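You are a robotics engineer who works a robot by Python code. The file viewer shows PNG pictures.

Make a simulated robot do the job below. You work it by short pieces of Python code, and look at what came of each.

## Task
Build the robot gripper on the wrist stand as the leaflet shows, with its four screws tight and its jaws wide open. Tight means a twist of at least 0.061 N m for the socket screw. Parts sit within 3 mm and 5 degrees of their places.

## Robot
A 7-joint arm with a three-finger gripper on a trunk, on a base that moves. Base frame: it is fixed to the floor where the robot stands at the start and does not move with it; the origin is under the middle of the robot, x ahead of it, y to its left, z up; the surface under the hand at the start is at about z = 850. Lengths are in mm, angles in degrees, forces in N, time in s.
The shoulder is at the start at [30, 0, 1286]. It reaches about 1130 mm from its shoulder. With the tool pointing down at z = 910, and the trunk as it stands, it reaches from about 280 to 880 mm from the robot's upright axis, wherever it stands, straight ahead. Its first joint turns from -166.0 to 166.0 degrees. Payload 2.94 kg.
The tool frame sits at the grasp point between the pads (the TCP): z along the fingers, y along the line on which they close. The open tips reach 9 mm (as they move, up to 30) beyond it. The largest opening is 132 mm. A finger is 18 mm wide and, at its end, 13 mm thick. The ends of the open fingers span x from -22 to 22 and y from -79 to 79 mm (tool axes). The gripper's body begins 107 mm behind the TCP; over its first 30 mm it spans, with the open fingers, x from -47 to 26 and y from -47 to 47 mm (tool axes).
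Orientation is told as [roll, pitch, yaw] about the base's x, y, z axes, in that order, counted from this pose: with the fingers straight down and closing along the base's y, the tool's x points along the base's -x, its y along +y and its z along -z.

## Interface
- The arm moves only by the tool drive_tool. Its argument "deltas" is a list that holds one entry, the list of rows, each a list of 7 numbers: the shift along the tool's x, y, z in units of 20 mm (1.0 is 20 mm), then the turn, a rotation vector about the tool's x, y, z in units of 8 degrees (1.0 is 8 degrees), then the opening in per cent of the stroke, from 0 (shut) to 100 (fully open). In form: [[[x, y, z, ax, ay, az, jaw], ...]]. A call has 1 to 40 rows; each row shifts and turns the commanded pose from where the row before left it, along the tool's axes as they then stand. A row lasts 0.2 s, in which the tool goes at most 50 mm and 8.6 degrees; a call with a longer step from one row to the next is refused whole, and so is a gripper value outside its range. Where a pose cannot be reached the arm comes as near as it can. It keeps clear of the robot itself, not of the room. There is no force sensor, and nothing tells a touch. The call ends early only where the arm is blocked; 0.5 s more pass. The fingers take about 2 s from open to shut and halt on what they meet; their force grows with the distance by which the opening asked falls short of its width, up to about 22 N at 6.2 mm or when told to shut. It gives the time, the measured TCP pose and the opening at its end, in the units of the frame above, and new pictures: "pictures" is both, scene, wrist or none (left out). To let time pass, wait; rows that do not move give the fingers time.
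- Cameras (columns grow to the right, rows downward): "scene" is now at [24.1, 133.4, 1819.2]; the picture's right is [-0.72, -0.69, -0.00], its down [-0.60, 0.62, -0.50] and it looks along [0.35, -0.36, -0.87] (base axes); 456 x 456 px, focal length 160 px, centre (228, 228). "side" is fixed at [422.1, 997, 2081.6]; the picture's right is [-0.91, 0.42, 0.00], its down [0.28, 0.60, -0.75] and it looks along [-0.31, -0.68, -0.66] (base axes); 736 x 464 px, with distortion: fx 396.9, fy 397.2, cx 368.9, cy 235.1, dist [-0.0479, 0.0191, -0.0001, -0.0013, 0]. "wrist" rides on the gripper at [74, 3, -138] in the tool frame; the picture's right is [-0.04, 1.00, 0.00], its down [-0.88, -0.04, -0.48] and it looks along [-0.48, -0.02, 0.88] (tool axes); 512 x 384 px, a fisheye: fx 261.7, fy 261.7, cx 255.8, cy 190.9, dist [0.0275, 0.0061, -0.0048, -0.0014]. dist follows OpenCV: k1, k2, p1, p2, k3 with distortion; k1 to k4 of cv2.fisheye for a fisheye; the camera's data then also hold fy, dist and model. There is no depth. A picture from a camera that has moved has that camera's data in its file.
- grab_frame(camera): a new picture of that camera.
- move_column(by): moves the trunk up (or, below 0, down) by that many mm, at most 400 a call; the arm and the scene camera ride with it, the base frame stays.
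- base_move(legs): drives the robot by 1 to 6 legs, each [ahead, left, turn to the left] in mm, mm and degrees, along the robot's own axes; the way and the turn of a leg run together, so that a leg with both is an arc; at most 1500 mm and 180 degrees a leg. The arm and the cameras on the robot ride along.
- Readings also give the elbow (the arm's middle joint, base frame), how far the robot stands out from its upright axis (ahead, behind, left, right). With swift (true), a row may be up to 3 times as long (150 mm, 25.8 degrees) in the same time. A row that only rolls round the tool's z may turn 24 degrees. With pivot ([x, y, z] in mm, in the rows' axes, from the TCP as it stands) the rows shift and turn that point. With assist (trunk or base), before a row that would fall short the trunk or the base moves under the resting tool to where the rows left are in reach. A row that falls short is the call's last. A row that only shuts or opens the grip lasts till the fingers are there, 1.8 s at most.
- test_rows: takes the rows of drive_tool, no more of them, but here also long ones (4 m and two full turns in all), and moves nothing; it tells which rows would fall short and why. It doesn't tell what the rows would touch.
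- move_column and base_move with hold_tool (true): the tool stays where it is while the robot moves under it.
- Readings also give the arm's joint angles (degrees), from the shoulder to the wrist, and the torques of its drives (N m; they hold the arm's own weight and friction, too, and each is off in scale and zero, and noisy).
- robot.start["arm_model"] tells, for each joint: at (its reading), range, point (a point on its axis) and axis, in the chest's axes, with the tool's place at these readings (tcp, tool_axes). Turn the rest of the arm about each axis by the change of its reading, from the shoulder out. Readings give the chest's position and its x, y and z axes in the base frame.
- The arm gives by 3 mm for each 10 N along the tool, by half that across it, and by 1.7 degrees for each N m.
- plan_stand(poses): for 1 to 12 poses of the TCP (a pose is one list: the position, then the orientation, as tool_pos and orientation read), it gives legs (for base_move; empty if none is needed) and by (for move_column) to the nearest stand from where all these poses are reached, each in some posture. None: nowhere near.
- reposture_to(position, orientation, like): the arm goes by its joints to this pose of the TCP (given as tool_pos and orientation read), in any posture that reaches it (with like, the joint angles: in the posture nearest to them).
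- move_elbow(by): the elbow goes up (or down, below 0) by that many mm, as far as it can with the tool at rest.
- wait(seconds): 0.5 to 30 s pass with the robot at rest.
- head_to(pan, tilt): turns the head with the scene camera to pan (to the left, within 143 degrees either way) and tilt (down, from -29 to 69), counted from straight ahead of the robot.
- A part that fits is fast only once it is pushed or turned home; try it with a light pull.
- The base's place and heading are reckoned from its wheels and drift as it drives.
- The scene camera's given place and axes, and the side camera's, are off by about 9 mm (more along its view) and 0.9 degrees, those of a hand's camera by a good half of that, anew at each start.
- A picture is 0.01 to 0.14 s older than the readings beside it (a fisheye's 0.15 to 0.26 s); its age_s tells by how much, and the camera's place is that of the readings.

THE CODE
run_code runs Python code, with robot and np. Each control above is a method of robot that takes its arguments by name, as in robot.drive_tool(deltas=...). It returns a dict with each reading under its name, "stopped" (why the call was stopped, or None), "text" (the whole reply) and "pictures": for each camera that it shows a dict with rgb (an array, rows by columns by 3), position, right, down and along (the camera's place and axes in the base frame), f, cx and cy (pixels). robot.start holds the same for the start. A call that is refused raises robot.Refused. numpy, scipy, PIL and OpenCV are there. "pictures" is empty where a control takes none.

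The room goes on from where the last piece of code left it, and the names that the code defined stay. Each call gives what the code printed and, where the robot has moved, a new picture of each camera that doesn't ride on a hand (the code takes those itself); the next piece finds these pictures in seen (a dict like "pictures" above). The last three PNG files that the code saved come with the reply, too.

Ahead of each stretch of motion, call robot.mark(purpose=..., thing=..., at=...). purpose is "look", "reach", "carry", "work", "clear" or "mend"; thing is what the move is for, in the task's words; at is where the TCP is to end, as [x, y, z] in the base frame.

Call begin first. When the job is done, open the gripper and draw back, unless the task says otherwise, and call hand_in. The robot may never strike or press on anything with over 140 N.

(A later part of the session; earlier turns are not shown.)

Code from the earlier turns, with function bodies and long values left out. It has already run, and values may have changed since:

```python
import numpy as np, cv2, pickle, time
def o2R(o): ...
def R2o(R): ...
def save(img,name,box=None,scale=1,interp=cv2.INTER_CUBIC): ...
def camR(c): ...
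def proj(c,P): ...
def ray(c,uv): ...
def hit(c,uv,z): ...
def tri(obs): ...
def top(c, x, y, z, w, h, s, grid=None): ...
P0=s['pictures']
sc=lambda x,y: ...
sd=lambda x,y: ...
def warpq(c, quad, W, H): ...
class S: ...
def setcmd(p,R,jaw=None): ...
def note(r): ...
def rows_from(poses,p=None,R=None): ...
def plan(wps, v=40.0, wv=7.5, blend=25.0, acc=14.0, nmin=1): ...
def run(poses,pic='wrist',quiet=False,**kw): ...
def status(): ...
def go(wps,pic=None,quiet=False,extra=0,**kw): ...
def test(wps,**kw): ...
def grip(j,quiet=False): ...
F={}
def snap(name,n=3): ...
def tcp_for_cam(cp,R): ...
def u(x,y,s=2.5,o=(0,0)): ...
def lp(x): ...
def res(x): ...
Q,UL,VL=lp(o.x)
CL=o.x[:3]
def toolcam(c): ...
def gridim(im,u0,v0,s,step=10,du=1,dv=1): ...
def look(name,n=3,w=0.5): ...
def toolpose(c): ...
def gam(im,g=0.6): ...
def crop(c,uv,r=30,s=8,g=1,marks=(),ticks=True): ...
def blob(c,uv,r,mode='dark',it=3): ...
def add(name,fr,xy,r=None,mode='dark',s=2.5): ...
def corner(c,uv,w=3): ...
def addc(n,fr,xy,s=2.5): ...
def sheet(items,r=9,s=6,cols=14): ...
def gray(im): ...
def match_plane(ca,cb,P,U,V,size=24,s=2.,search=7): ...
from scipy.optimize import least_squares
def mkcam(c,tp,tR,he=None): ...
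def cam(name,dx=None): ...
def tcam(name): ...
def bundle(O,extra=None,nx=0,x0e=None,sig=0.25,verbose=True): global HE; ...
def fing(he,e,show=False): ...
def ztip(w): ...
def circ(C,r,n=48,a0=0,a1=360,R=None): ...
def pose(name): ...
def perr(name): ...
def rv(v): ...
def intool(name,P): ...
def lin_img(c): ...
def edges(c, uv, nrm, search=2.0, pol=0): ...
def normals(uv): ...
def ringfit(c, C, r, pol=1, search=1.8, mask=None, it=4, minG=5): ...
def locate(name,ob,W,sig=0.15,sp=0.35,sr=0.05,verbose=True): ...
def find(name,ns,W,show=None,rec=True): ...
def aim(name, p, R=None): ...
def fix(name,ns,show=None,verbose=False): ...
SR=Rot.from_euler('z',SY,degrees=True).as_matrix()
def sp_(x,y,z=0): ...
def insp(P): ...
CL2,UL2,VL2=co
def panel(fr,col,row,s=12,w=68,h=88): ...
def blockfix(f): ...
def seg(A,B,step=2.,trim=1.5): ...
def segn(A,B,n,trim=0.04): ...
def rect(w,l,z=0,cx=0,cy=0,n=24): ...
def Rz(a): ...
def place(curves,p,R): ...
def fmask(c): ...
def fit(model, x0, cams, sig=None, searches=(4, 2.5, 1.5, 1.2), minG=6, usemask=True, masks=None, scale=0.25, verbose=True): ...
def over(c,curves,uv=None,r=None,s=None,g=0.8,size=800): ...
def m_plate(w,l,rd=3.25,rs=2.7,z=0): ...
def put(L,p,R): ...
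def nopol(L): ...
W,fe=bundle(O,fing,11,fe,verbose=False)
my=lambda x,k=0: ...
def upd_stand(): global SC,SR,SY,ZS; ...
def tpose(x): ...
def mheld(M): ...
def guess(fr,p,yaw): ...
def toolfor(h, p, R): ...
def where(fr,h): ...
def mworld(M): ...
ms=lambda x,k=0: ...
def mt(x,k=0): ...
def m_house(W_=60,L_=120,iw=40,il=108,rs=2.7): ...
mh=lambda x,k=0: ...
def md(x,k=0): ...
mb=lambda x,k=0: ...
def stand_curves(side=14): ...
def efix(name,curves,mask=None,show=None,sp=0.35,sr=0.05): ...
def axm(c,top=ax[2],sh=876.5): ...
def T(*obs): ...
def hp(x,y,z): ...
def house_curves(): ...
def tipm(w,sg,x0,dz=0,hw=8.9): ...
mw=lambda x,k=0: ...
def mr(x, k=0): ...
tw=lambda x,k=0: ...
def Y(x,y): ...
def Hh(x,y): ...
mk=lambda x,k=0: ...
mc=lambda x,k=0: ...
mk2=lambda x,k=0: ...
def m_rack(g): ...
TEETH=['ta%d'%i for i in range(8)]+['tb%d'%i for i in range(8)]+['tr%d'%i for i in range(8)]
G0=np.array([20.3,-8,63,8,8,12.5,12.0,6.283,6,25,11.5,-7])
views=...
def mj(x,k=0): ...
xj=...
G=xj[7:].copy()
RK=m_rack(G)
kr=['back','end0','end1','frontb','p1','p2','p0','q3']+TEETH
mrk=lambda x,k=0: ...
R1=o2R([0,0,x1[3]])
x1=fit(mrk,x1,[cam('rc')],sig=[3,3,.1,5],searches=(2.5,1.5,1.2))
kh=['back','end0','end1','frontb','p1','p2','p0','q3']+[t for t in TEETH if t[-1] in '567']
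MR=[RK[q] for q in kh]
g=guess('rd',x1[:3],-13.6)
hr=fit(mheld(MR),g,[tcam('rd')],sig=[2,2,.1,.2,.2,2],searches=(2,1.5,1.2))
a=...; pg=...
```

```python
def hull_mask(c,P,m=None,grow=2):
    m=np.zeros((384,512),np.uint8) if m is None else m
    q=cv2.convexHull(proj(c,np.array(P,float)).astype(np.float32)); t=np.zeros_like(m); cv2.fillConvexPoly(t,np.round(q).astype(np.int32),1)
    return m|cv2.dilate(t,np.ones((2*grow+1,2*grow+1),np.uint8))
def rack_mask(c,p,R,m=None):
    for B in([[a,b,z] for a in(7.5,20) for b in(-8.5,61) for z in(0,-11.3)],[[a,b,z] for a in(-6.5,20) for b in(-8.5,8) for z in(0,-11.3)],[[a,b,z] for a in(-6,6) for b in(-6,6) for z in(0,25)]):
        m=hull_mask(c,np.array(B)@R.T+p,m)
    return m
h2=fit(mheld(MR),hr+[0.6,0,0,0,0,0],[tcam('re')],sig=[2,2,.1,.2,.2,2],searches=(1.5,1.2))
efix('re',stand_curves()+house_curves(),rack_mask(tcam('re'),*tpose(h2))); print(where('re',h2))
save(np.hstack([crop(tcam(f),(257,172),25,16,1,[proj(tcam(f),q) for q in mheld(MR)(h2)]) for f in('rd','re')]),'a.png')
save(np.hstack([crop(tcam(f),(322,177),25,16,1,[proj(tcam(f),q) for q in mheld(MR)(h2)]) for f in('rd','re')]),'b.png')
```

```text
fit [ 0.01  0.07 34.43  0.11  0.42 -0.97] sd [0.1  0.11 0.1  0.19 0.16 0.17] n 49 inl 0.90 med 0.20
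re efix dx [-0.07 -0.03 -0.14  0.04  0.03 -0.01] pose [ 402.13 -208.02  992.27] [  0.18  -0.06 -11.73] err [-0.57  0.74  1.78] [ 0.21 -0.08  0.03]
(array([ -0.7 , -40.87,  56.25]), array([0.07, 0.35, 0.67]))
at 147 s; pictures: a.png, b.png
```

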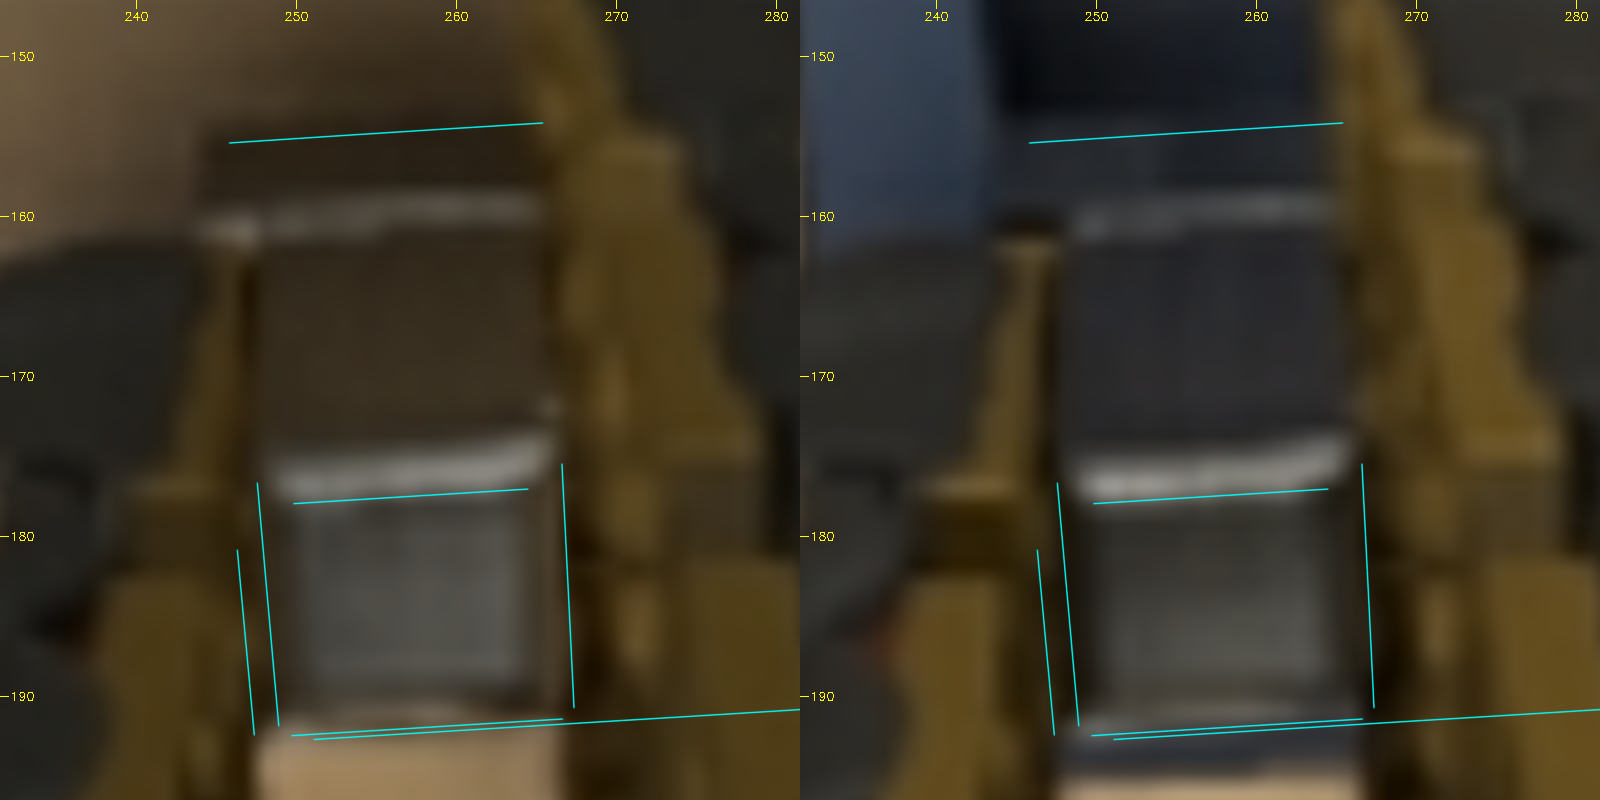

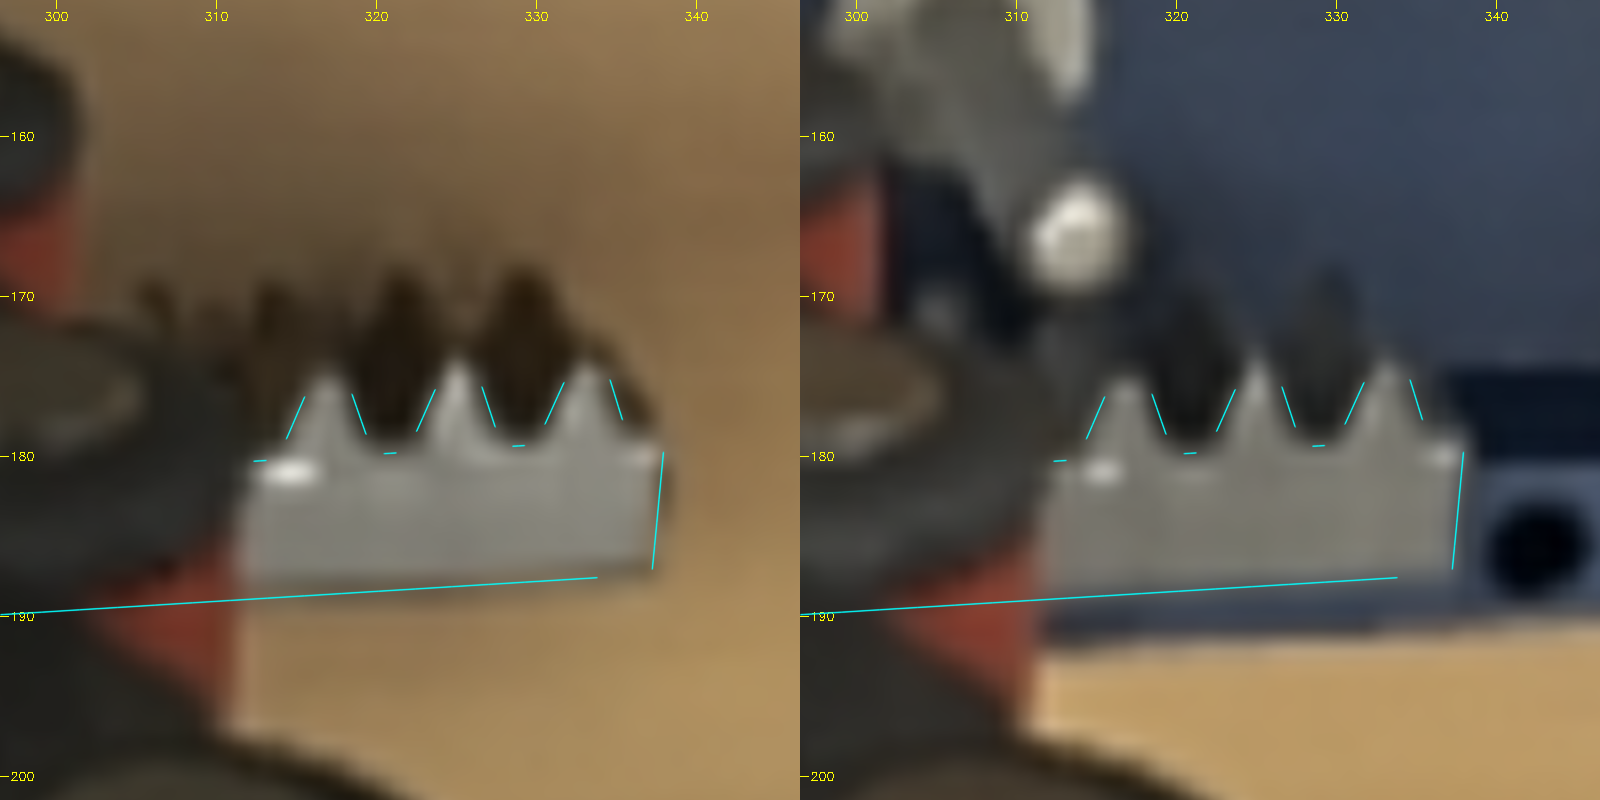

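```python
hr=np.array([0.0,0.07,34.43,0.1,0.2,-0.5]); print(where('re',hr))
go([aim('re',*toolfor(hr,hp(-0.2,-41.5,54.5),SR)),aim('re',*toolfor(hr,hp(-0.2,-41.5,44.5),SR))],v=3,acc=2,blend=0,extra=1)
look('rf'); h2=fit(mheld(MR),hr,[tcam('rf')],sig=[2,2,.1,.2,.2,2],searches=(1.5,1.2))
efix('rf',stand_curves()+house_curves(),rack_mask(tcam('rf'),*tpose(hr))); print(where('rf',hr))
save(crop(cam('rf'),(295,170),62,8,0.8),'a.png')
```

```text
(array([ -0.69, -40.86,  56.25]), array([0.08, 0.13, 0.21]))
t 148.5 pos [403.1, -209.8, 986.3] ori [-0.2, -0.3, -11.6] w 12.1 err [ 0.1 -0.2  7.6] [-0.11 -0.12  0.36] 
  q [29.5, 4.2, 46.8, 104.5, -0.1, 24.2, -17.8] tq [0.08, -14.75, -14.1, -7.11, -0.05, -0.73, -0.02] chest z 1282.5
fit [-0.08 -0.72 34.44  0.16  0.43 -1.12] sd [0.09 0.11 0.1  0.19 0.15 0.17] n 46 inl 0.96 med 0.17
rf efix dx [ 0.39 -0.24 -0.88 -0.04 -0.01  0.02] pose [ 403.51 -209.8   985.8 ] [ -0.24  -0.2  -11.69] err [ 0.46 -0.21  7.06] [-0.13 -0.01  0.27]
(array([  1.09, -42.59,  49.78]), array([-0.34, -0.  ,  0.24]))
at 149 s; pictures: scene, side, a.png
```

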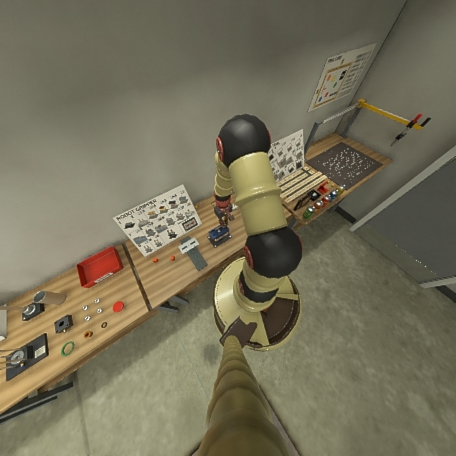

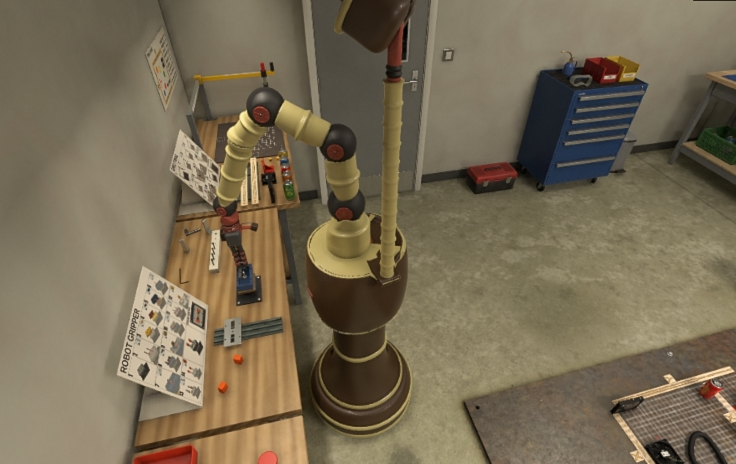

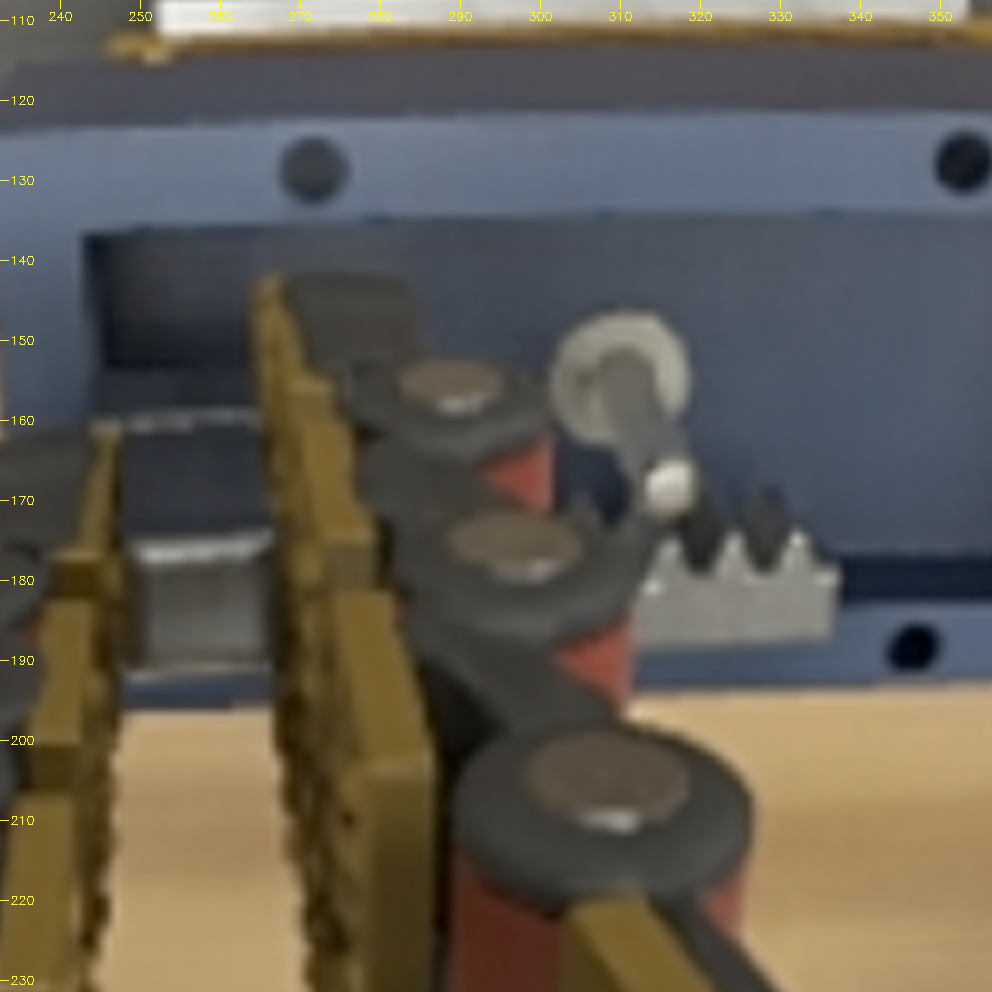

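```python
robot.mark(purpose='mend',thing='rack',at=list(toolfor(hr,hp(0,-40,44),SR)[0]))
a=aim('re',*toolfor(hr,hp(-0.6,-39.5,54.0),SR))
go([(np.r_[S.p[:2],a[0][2]],None),a],v=4,acc=3,blend=0,extra=1)
look('rg'); h2=fit(mheld(MR),hr,[tcam('rg')],sig=[2,2,.1,.2,.2,2],searches=(1.5,1.2))
efix('rg',stand_curves()+house_curves(),rack_mask(tcam('rg'),*tpose(hr))); print(where('rg',hr),where('rg',h2))
save(np.hstack([crop(tcam(f),(322,177),25,11,1,[proj(tcam(f),q) for q in mheld(MR)(hr)]) for f in('re','rf','rg')]),'b.png')
save(np.hstack([crop(tcam(f),(257,172),25,11,0.7,[proj(tcam(f),q) for q in mheld(MR)(hr)]) for f in('re','rf','rg')]),'a.png')
```

```text
t 150.1 pos [400.8, -208.5, 990.2] ori [0.1, -0.1, -11.8] w 12.1 err [-2.3 -0.9  2. ] [0.23 0.02 0.16] 
  q [29.5, 3.3, 46.7, 105.3, 0.5, 24.4, -18.3] tq [-0.57, -20.86, -18.39, -8.69, -0.01, -0.05, 0.01] chest z 1283.9
fit [ 0.07 -0.54 34.43  0.18  0.59 -0.74] sd [0.09 0.12 0.1  0.19 0.15 0.18] n 49 inl 0.90 med 0.19
rg efix dx [-0.17  0.3  -0.68 -0.   -0.04  0.01] pose [ 402.11 -208.07  990.24] [  0.18  -0.08 -11.77] err [-0.95 -0.52  2.  ] [0.31 0.02 0.2 ]
(array([ -0.7 , -40.91,  54.22]), array([0.08, 0.12, 0.17])) (array([ -0.77, -41.52,  54.21]), array([0.  , 0.51, 0.41]))
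at 151 s; pictures: scene, side, b.png, a.png
```

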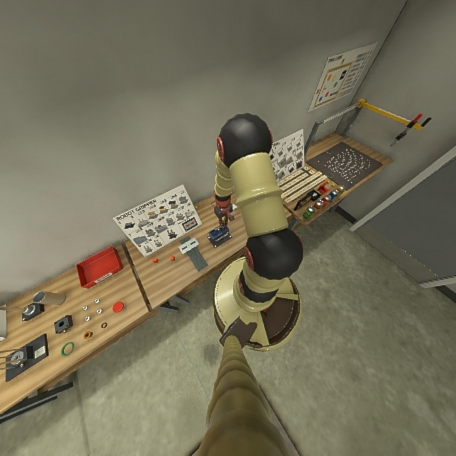

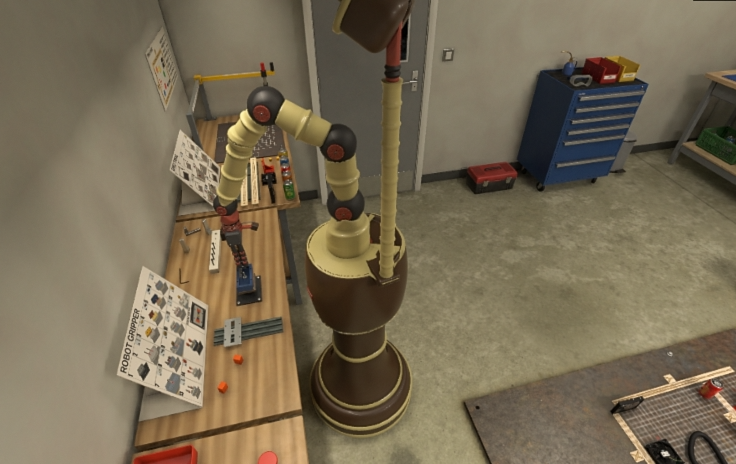

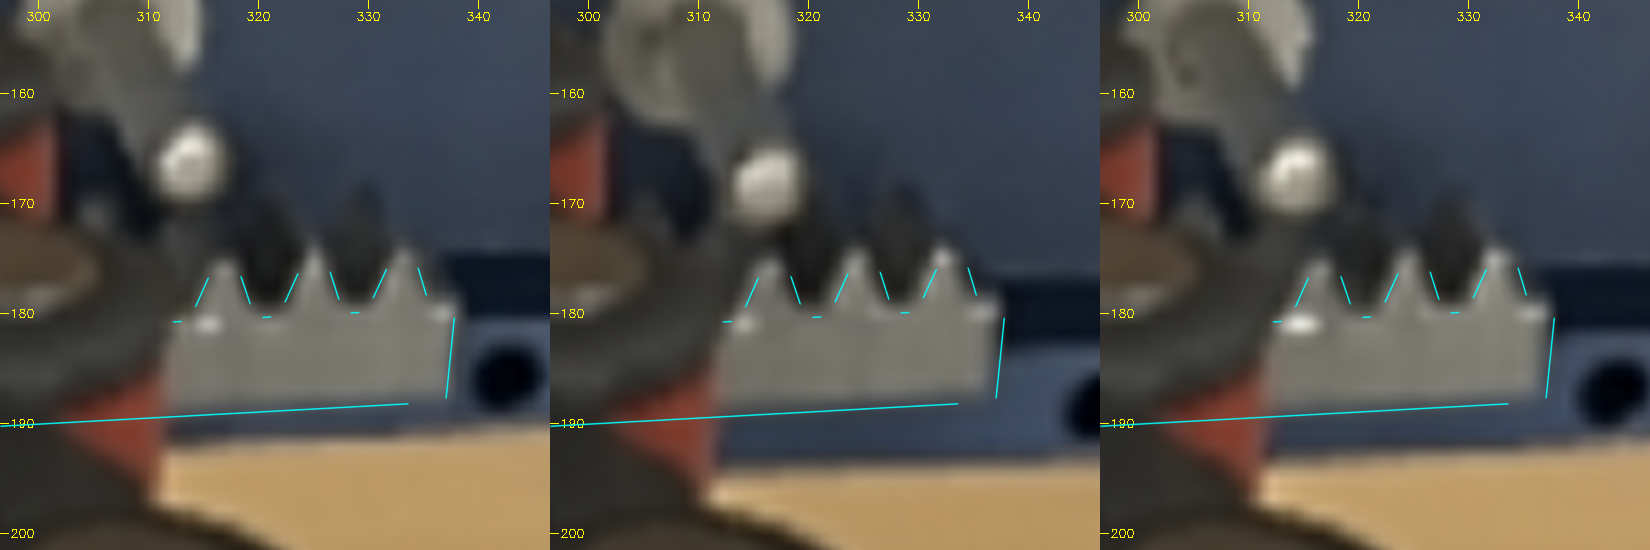

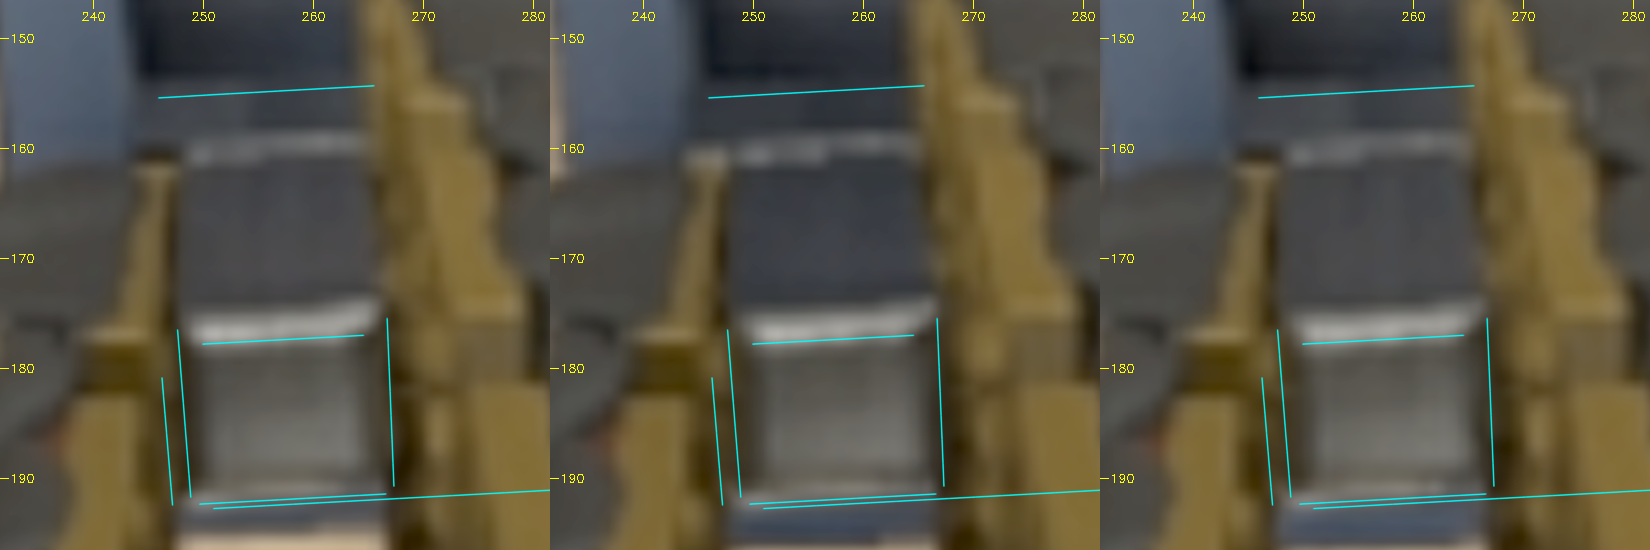

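```python
hr=np.array([0.0,-0.3,34.43,-0.6,0.2,-0.6]); print(where('rg',hr))
robot.mark(purpose='carry',thing='rack',at=list(toolfor(hr,hp(0,-41.7,40.5),SR)[0]))
go([(S.p+SR@[0.2,0.7,-8.5],None)],v=3,acc=2,extra=1)
look('rh'); h2=fit(mheld(MR),hr,[tcam('rh')],sig=[2,2,.1,.2,.2,2],searches=(1.5,1.2))
efix('rh',stand_curves()+house_curves(),rack_mask(tcam('rh'),*tpose(hr))); print(where('rh',hr))
save(crop(cam('rh'),(295,170),62,8,0.8),'a.png')
```

```text
(array([ -0.7 , -41.28,  54.22]), array([0.78, 0.11, 0.27]))
t 151.7 pos [402.3, -208.4, 982.8] ori [0.1, -0.1, -11.8] w 12.1 err [-1.1 -1.5  3.1] [0.23 0.02 0.16] 
  q [29.4, 4.2, 47.2, 104.7, 0.6, 23.6, -18.2] tq [-0.21, -20.77, -19.39, -8.1, 0.1, 0.05, -0.01] chest z 1283.9
fit [-0.09 -0.84 34.44 -0.54  0.45 -1.37] sd [0.1  0.12 0.1  0.19 0.16 0.18] n 45 inl 0.96 med 0.20
rh efix dx [ 0.03  0.22 -0.02  0.01 -0.04  0.01] pose [ 402.94 -207.58  982.39] [  0.16  -0.12 -11.81] err [-0.45 -0.67  2.65] [ 0.28 -0.02  0.16]
(array([  0.05, -40.65,  46.37]), array([0.76, 0.07, 0.23]))
at 152 s; pictures: scene, side, a.png
```

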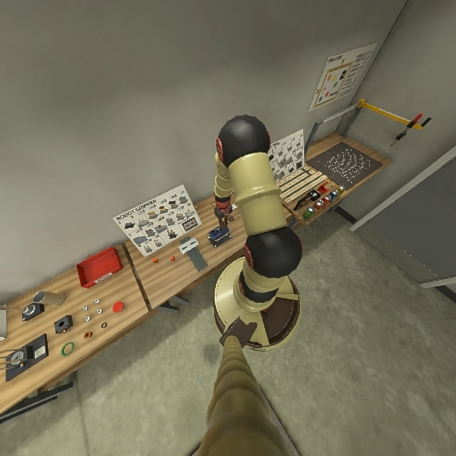

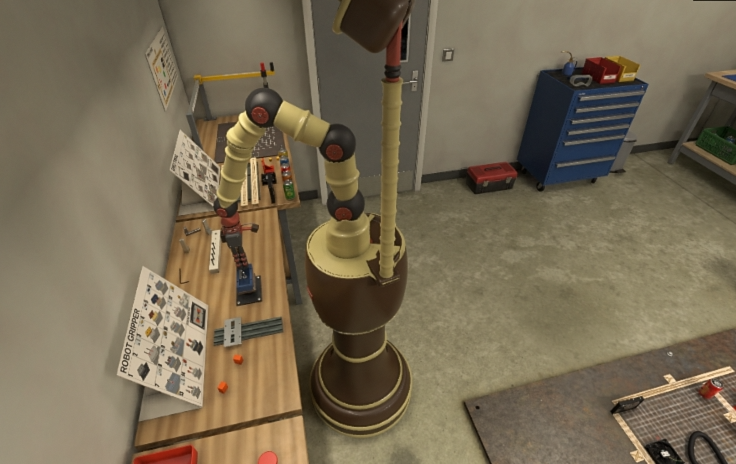

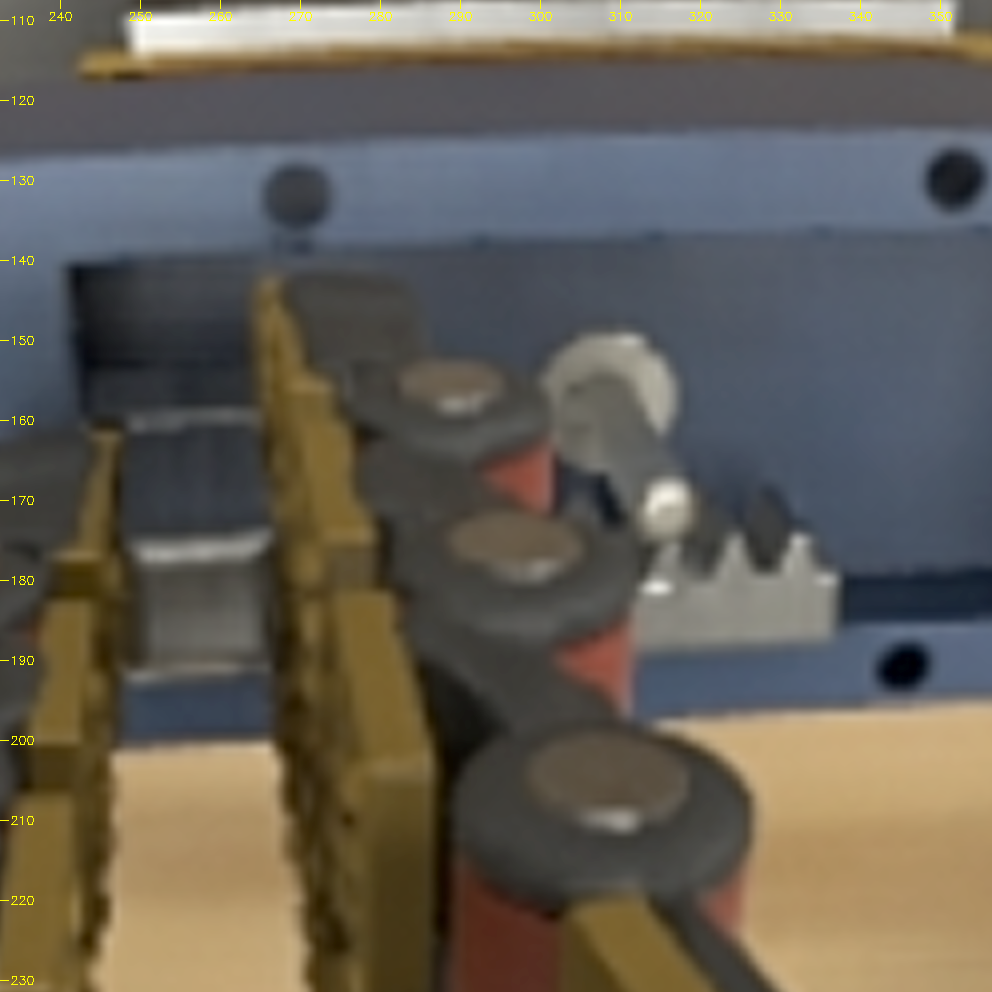

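```python
go([(S.p+SR@[0.5,-1.0,-3.5],None),(S.p+SR@[0.5,-1.0,-7.5],None)],v=3,acc=2,blend=0,extra=1)
look('ri'); h2=fit(mheld(MR),hr,[tcam('ri')],sig=[2,2,.1,.2,.2,2],searches=(1.5,1.2))
efix('ri',stand_curves()+house_curves(),rack_mask(tcam('ri'),*tpose(hr))); print(where('ri',hr),where('ri',h2))
save(crop(cam('ri'),(295,170),62,8,0.8),'a.png')
```

```text
t 153.3 pos [403.5, -209.2, 977.1] ori [0.2, -0.1, -11.8] w 12.1 err [-0.2 -1.2  4.9] [ 0.33 -0.    0.16] 
  q [29.5, 5.0, 47.5, 104.2, 0.7, 23.0, -18.5] tq [-1.08, -20.75, -18.07, -7.59, 0.13, -0.25, -0.07] chest z 1284.0
fit [-0.   -0.3  34.44 -0.59  0.48 -0.84] sd [0.09 0.12 0.1  0.2  0.15 0.17] n 45 inl 0.84 med 0.15
ri efix dx [-0.76  0.09 -0.65  0.01 -0.02  0.02] pose [ 403.1  -208.6   976.08] [  0.25  -0.08 -11.74] err [-0.58 -0.61  3.84] [0.38 0.01 0.22]
(array([  0.38, -41.56,  40.06]), array([0.85, 0.11, 0.29])) (array([  0.39, -41.56,  40.05]), array([0.85, 0.38, 0.54]))
at 154 s; pictures: scene, side, a.png
```

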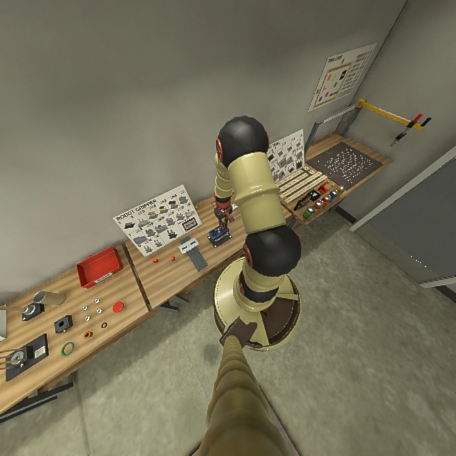

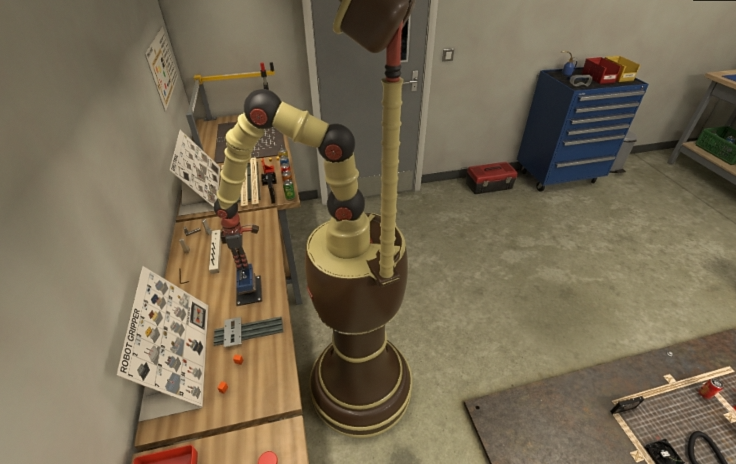

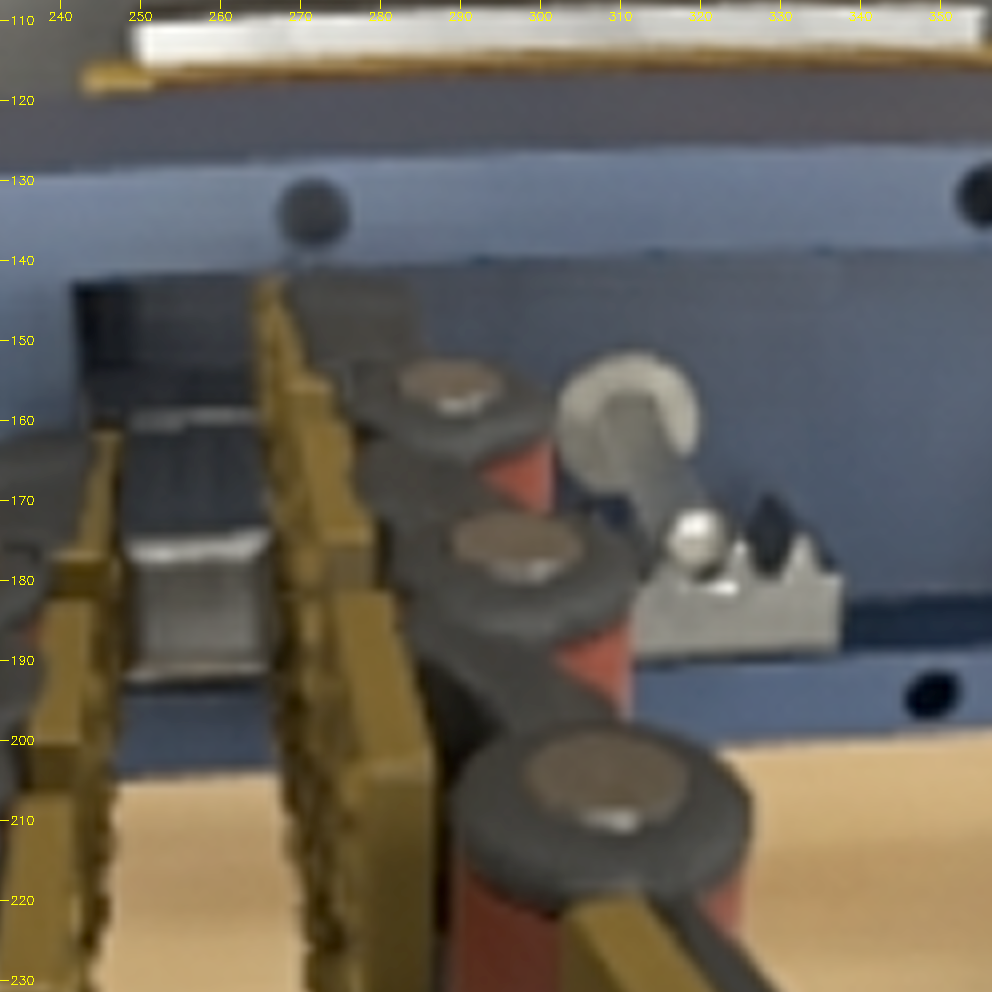

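```python
robot.mark(purpose='clear',thing='rack',at=list(S.mp+[0,0,45]))
p=S.p+[0,0,1.0]
run([(p,S.R,0),(p,S.R,17)],pic=None,quiet=True)
go([(p+[0,0,45],None)],v=16,acc=8,quiet=True)
look('rj'); efix('rj',stand_curves()+house_curves())
mrs=lambda ks:(lambda x,k=0: put([RK[q] for q in ks],hp(*x[:3]),SR@Rz(x[3])))
xr1=fit(mrs(kr),[0.3,-41.5,40.5,0],[cam('rj')],sig=[2,2,.2,2],searches=(1.5,1.2))
save(over(cam('rj'),mrs(kr)(xr1),g=0.7,size=900),'a.png')
A=lambda x,y:(96+(x+.5)/10-.5,230+(y+.5)/10-.5); B=lambda x,y:(110+(x-800+.5)/10-.5,195+(y+.5)/10-.5)
pt=T(('p1b',A(372,700)),('p1a',B(1178,680))); print(pt, hit(cam('p1b'),A(372,700),884.5),hit(cam('p1a'),B(1178,680),884.5))
c0=hit(cam('p1b'),A(612,553),860); c1=hit(cam('p1b'),A(237,123),860); print(c0,c1,np.degrees(np.arctan2(*(c1-c0)[1::-1]))-90)
x2=np.array([*hit(cam('p1b'),A(372,700),884.5)[:2],860,np.degrees(np.arctan2(*(c1-c0)[1::-1]))-90])
k2=['back','backb','end0','v0','v1','v3','p0','p3','blk']
m2_=lambda x,k=0: put([RK[q] for q in k2],x[:3],Rz(x[3]))
x2=fit(m2_,x2,[cam(f) for f in('p1a','p1b','m3','m1')],sig=[5,5,.5,5],searches=(2.5,1.5,1.2))
save(np.hstack([over(cam(f),m2_(x2),g=0.7,size=550) for f in('p1a','p1b','m3')]),'b.png')
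```

```text
rj efix dx [ 0.32  0.31 -0.54  0.02 -0.04 -0.03] pose [ 402.81 -207.62 1021.32] [  0.12  -0.28 -12.07] err [-0.87  0.36  3.08] [ 0.21 -0.16 -0.11]
fit [ -0.99 -40.62  40.65  -1.14] sd [0.09 0.07 0.17 0.23] n 73 inl 0.85 med 0.14
(array([ 601.65, -655.32,  884.79]), array([ 0.07,  0.03, -0.06, -0.03])) [ 601.92 -655.69  884.5 ] [ 601.95 -655.5   884.5 ]
[ 607.84 -635.41  860.  ] [ 541.91 -646.09  860.  ] -260.7927785072042
fit [ 601.88 -656.4   859.7  -260.73] sd [0.11 0.13 0.14 0.12] n 402 inl 0.76 med 0.18
at 156 s; pictures: scene, side, a.png, b.png
```

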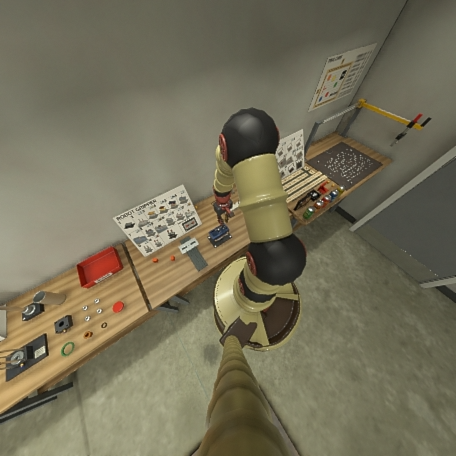

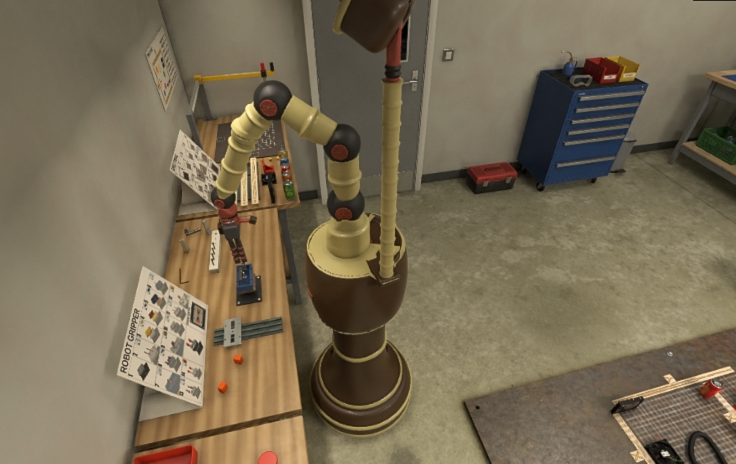

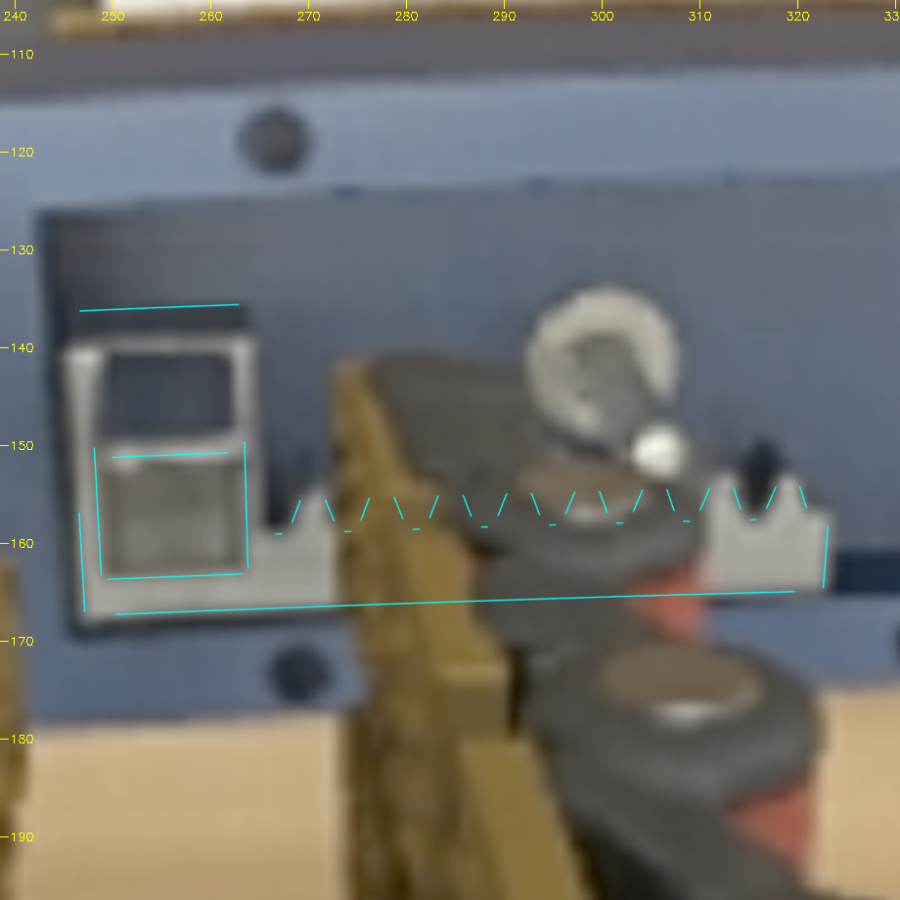

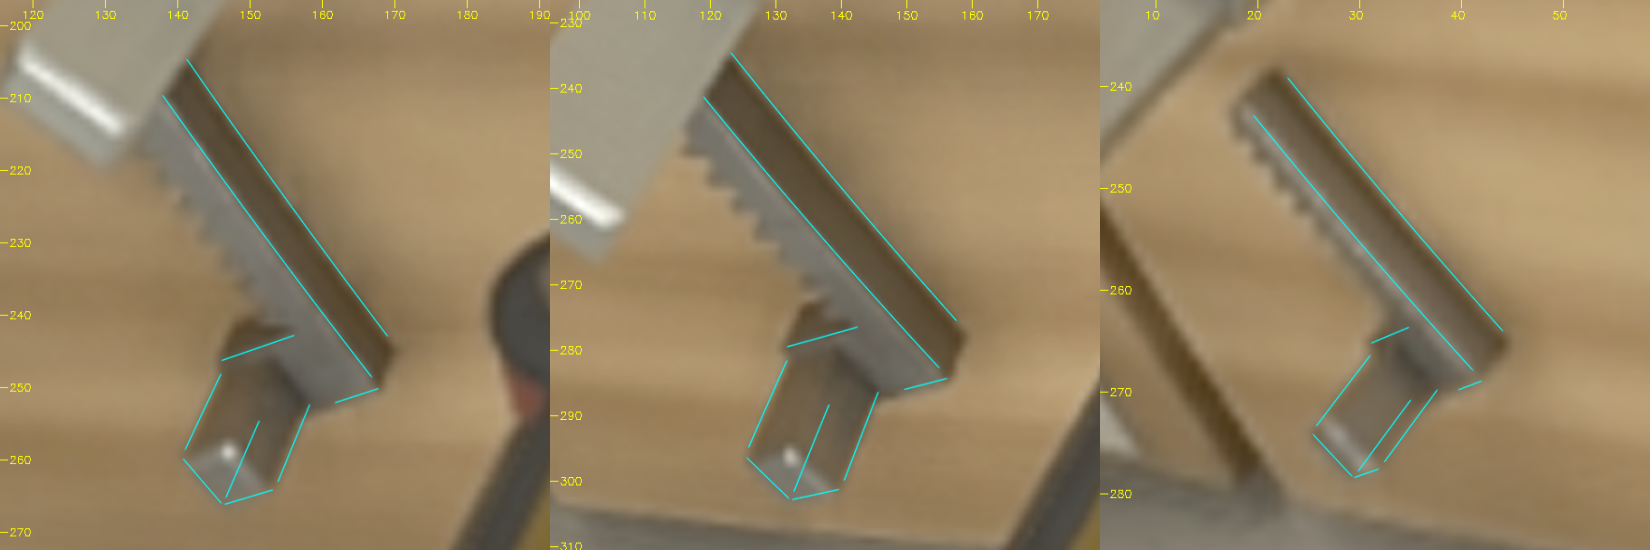

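```python
for f,pts in(('p1a',[(275,686),(600,697),(1000,665),(1160,640)]),('m3',[(300,742),(500,755),(680,757)]),('m1',[(140,628),(450,641),(760,637)])):
    print(f,[insp(hit(cam(f),u(*q),849.5))[:2] for q in pts])
save(np.hstack([cv2.resize(P0['side']['rgb'][10:130,120:220],None,fx=7,fy=7,interpolation=cv2.INTER_CUBIC),cv2.resize(P0['scene']['rgb'][20:140,295:395],None,fx=7,fy=7,interpolation=cv2.INTER_CUBIC)]),'a.png')
save(gam(P0['side']['rgb'],0.8),'b.png',(80,60,260,464),3)
save(gam(F['ha']['rgb'],0.8),'c.png',None,2)
```

```text
p1a [array([ 348.04, -539.53]), array([ 349.54, -332.89]), array([350.45, -89.8 ]), array([353.47,  47.85])]
m3 [array([ 351.09, -266.4 ]), array([ 351.8, -110.4]), array([356.42,  13.5 ])]
m1 [array([ 351.46, -545.29]), array([ 348.38, -209.73]), array([352.5,  42.6])]
at 156 s; pictures: a.png, b.png, c.png
```

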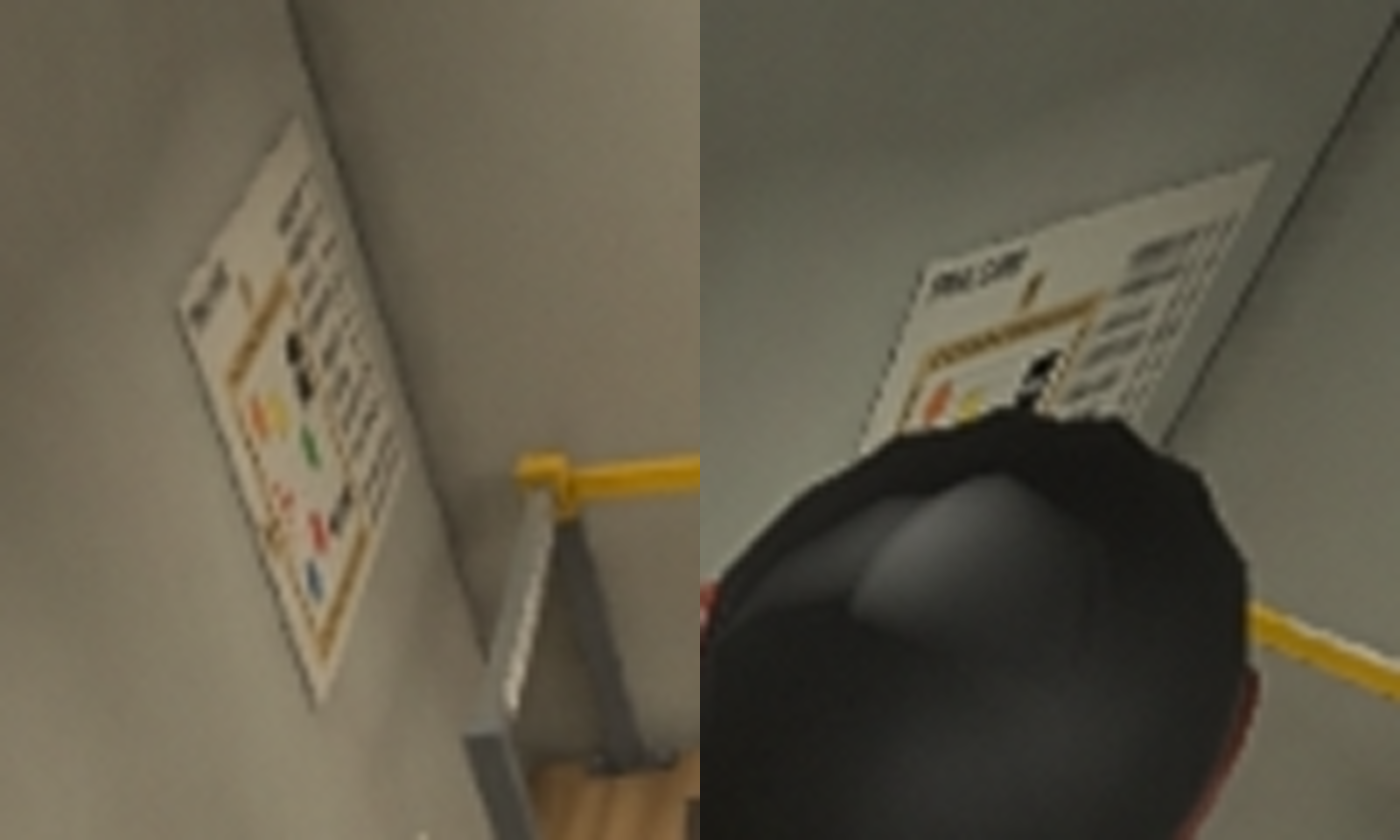

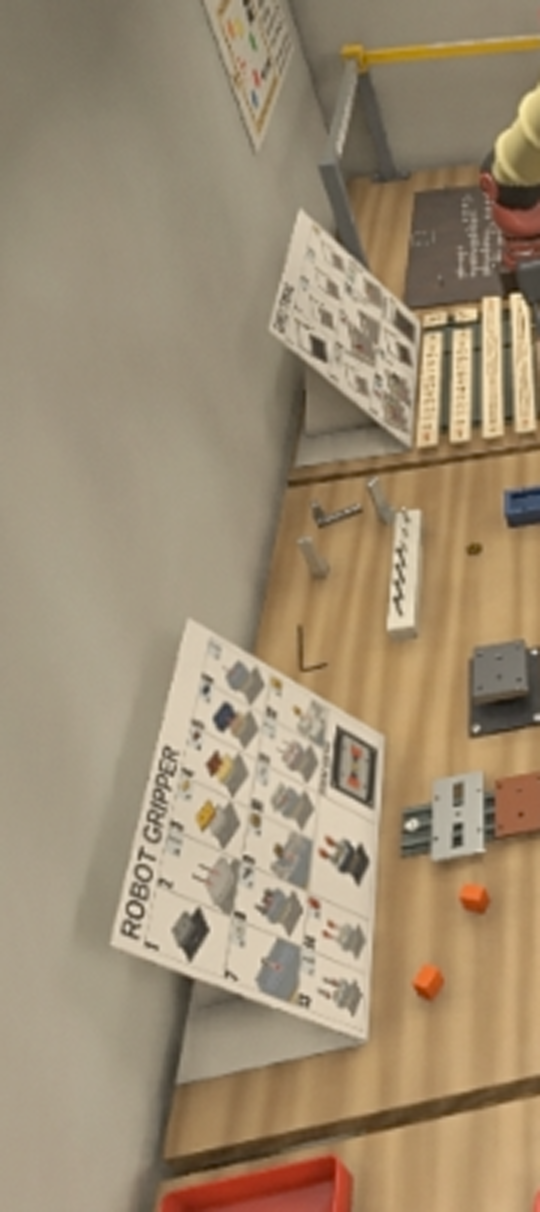

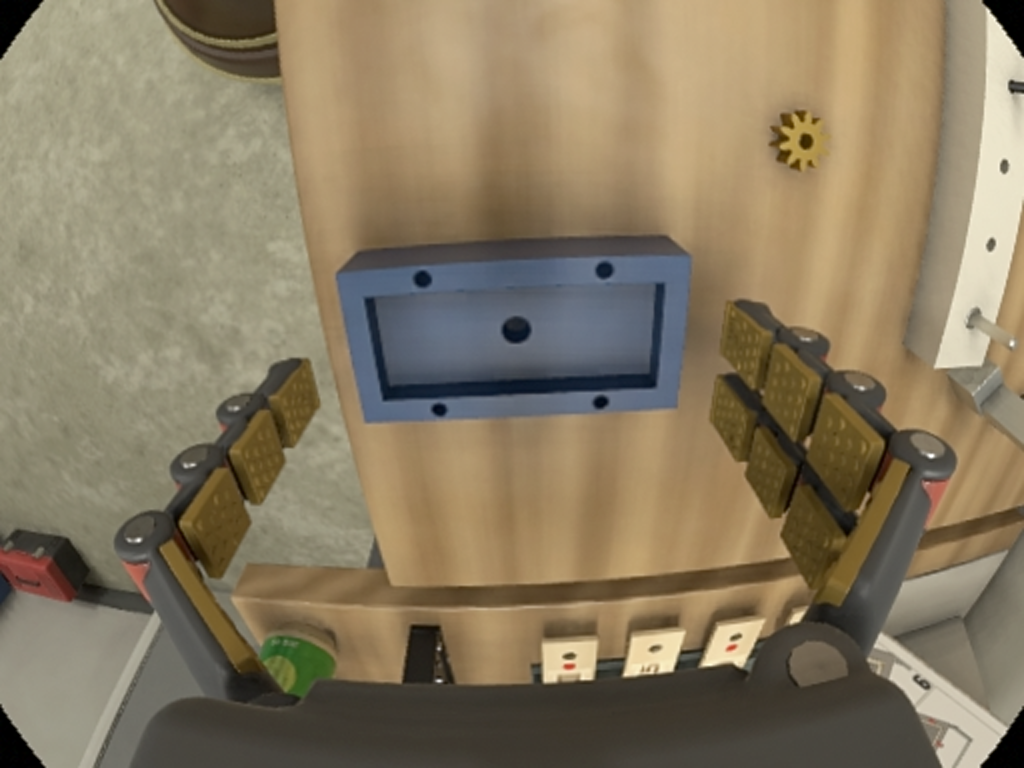

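```python
def calib(c,P,uv):
    def mk(x):
        d=dict(c); R=rv(x[3:])@camR(c); d['position']=c['position']+x[:3]; d['right'],d['down'],d['along']=R.T; return d
    o=least_squares(lambda x:np.r_[(proj(mk(x),P)-uv).ravel()/0.4,x[:3]/9,x[3:]/0.9],np.zeros(6)); print(o.x,np.abs(o.fun[:-6]).max()*.4); return mk(o.x)
Qn=Q+(CL2-CL)
Pl=np.vstack([Qn,W['b1'],W['b2'],W['b4'],[393.8,-475.7,855],W['k2']])
SIDE=calib(P0['side'],Pl,np.array([sd(85,922),sd(217,380),sd(542,578),sd(512,1082),sd(791,437),sd(796,545),sd(693,565),sd(690,265),sd(590,393)]))
SCN=calib(P0['scene'],Pl[:8],np.array([sc(76,349),sc(497,148),sc(611,385),sc(273,582),sc(778,458),sc(690,518),sc(653,465),sc(903,312)]))
for a,b in(((176,302),(920,268)),((298,112),(1277,158))):
    P,e=tri([(SIDE,(120+(a[0]+.5)/7-.5,10+(a[1]+.5)/7-.5)),(SCN,(295+(b[0]-700+.5)/7-.5,20+(b[1]+.5)/7-.5))]); print(insp(P),e)
print('rack2',insp(x2[:3]),'cap',insp(W['cap']))
pg=np.array([x2[0],x2[1],895.])
for Rg in (o2R([0,0,-80.7]),o2R([0,-15,9.3]),o2R([0,0,9.3])):
    test([(pg+[-20,20,110],Rg),(pg+[0,0,30],None),(pg,None)],v=36)
```

```text
[-5.61  8.12 -1.47 -0.27  0.13 -0.25] 0.5846120538053015
[-2.49  3.59  2.65  0.28 -0.25  0.02] 0.44669594392564704
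[  364.06 -1065.25   594.94] [array([0.2 , 1.33]), array([ 0.79, -1.38])]
[  370.73 -1636.76   591.39] [array([-0.14,  0.77]), array([ 0.8 , -0.82])]
rack2 [ 283.94 -440.92  -41.88] cap [314.04   3.47 -44.05]
would fall short: row 16, 17 (row 16: the arm is stretched; short by 3.0 mm and 0.0 degrees; no clear posture reaches the last pose from here; it does with the base 0.0 mm ahead and -100.0 to the left; it does with the tool turned by [-18.0, -24.0, 0.0] degrees about the base axes; with assist the robot looks for a place from which the rows are in reach)
every row is in reach
would fall short: row 17 (row 17: the arm is stretched; short by 28.0 mm and 0.0 degrees; no clear posture reaches the last pose from here; it does with the base 0.0 mm ahead and -100.0 to the left; it does with the tool turned by [-30.0, -5.0, 0.0] degrees about the base axes; with assist the robot looks for a place from which the rows are in reach)
at 156 s; pictures: scene, side
```

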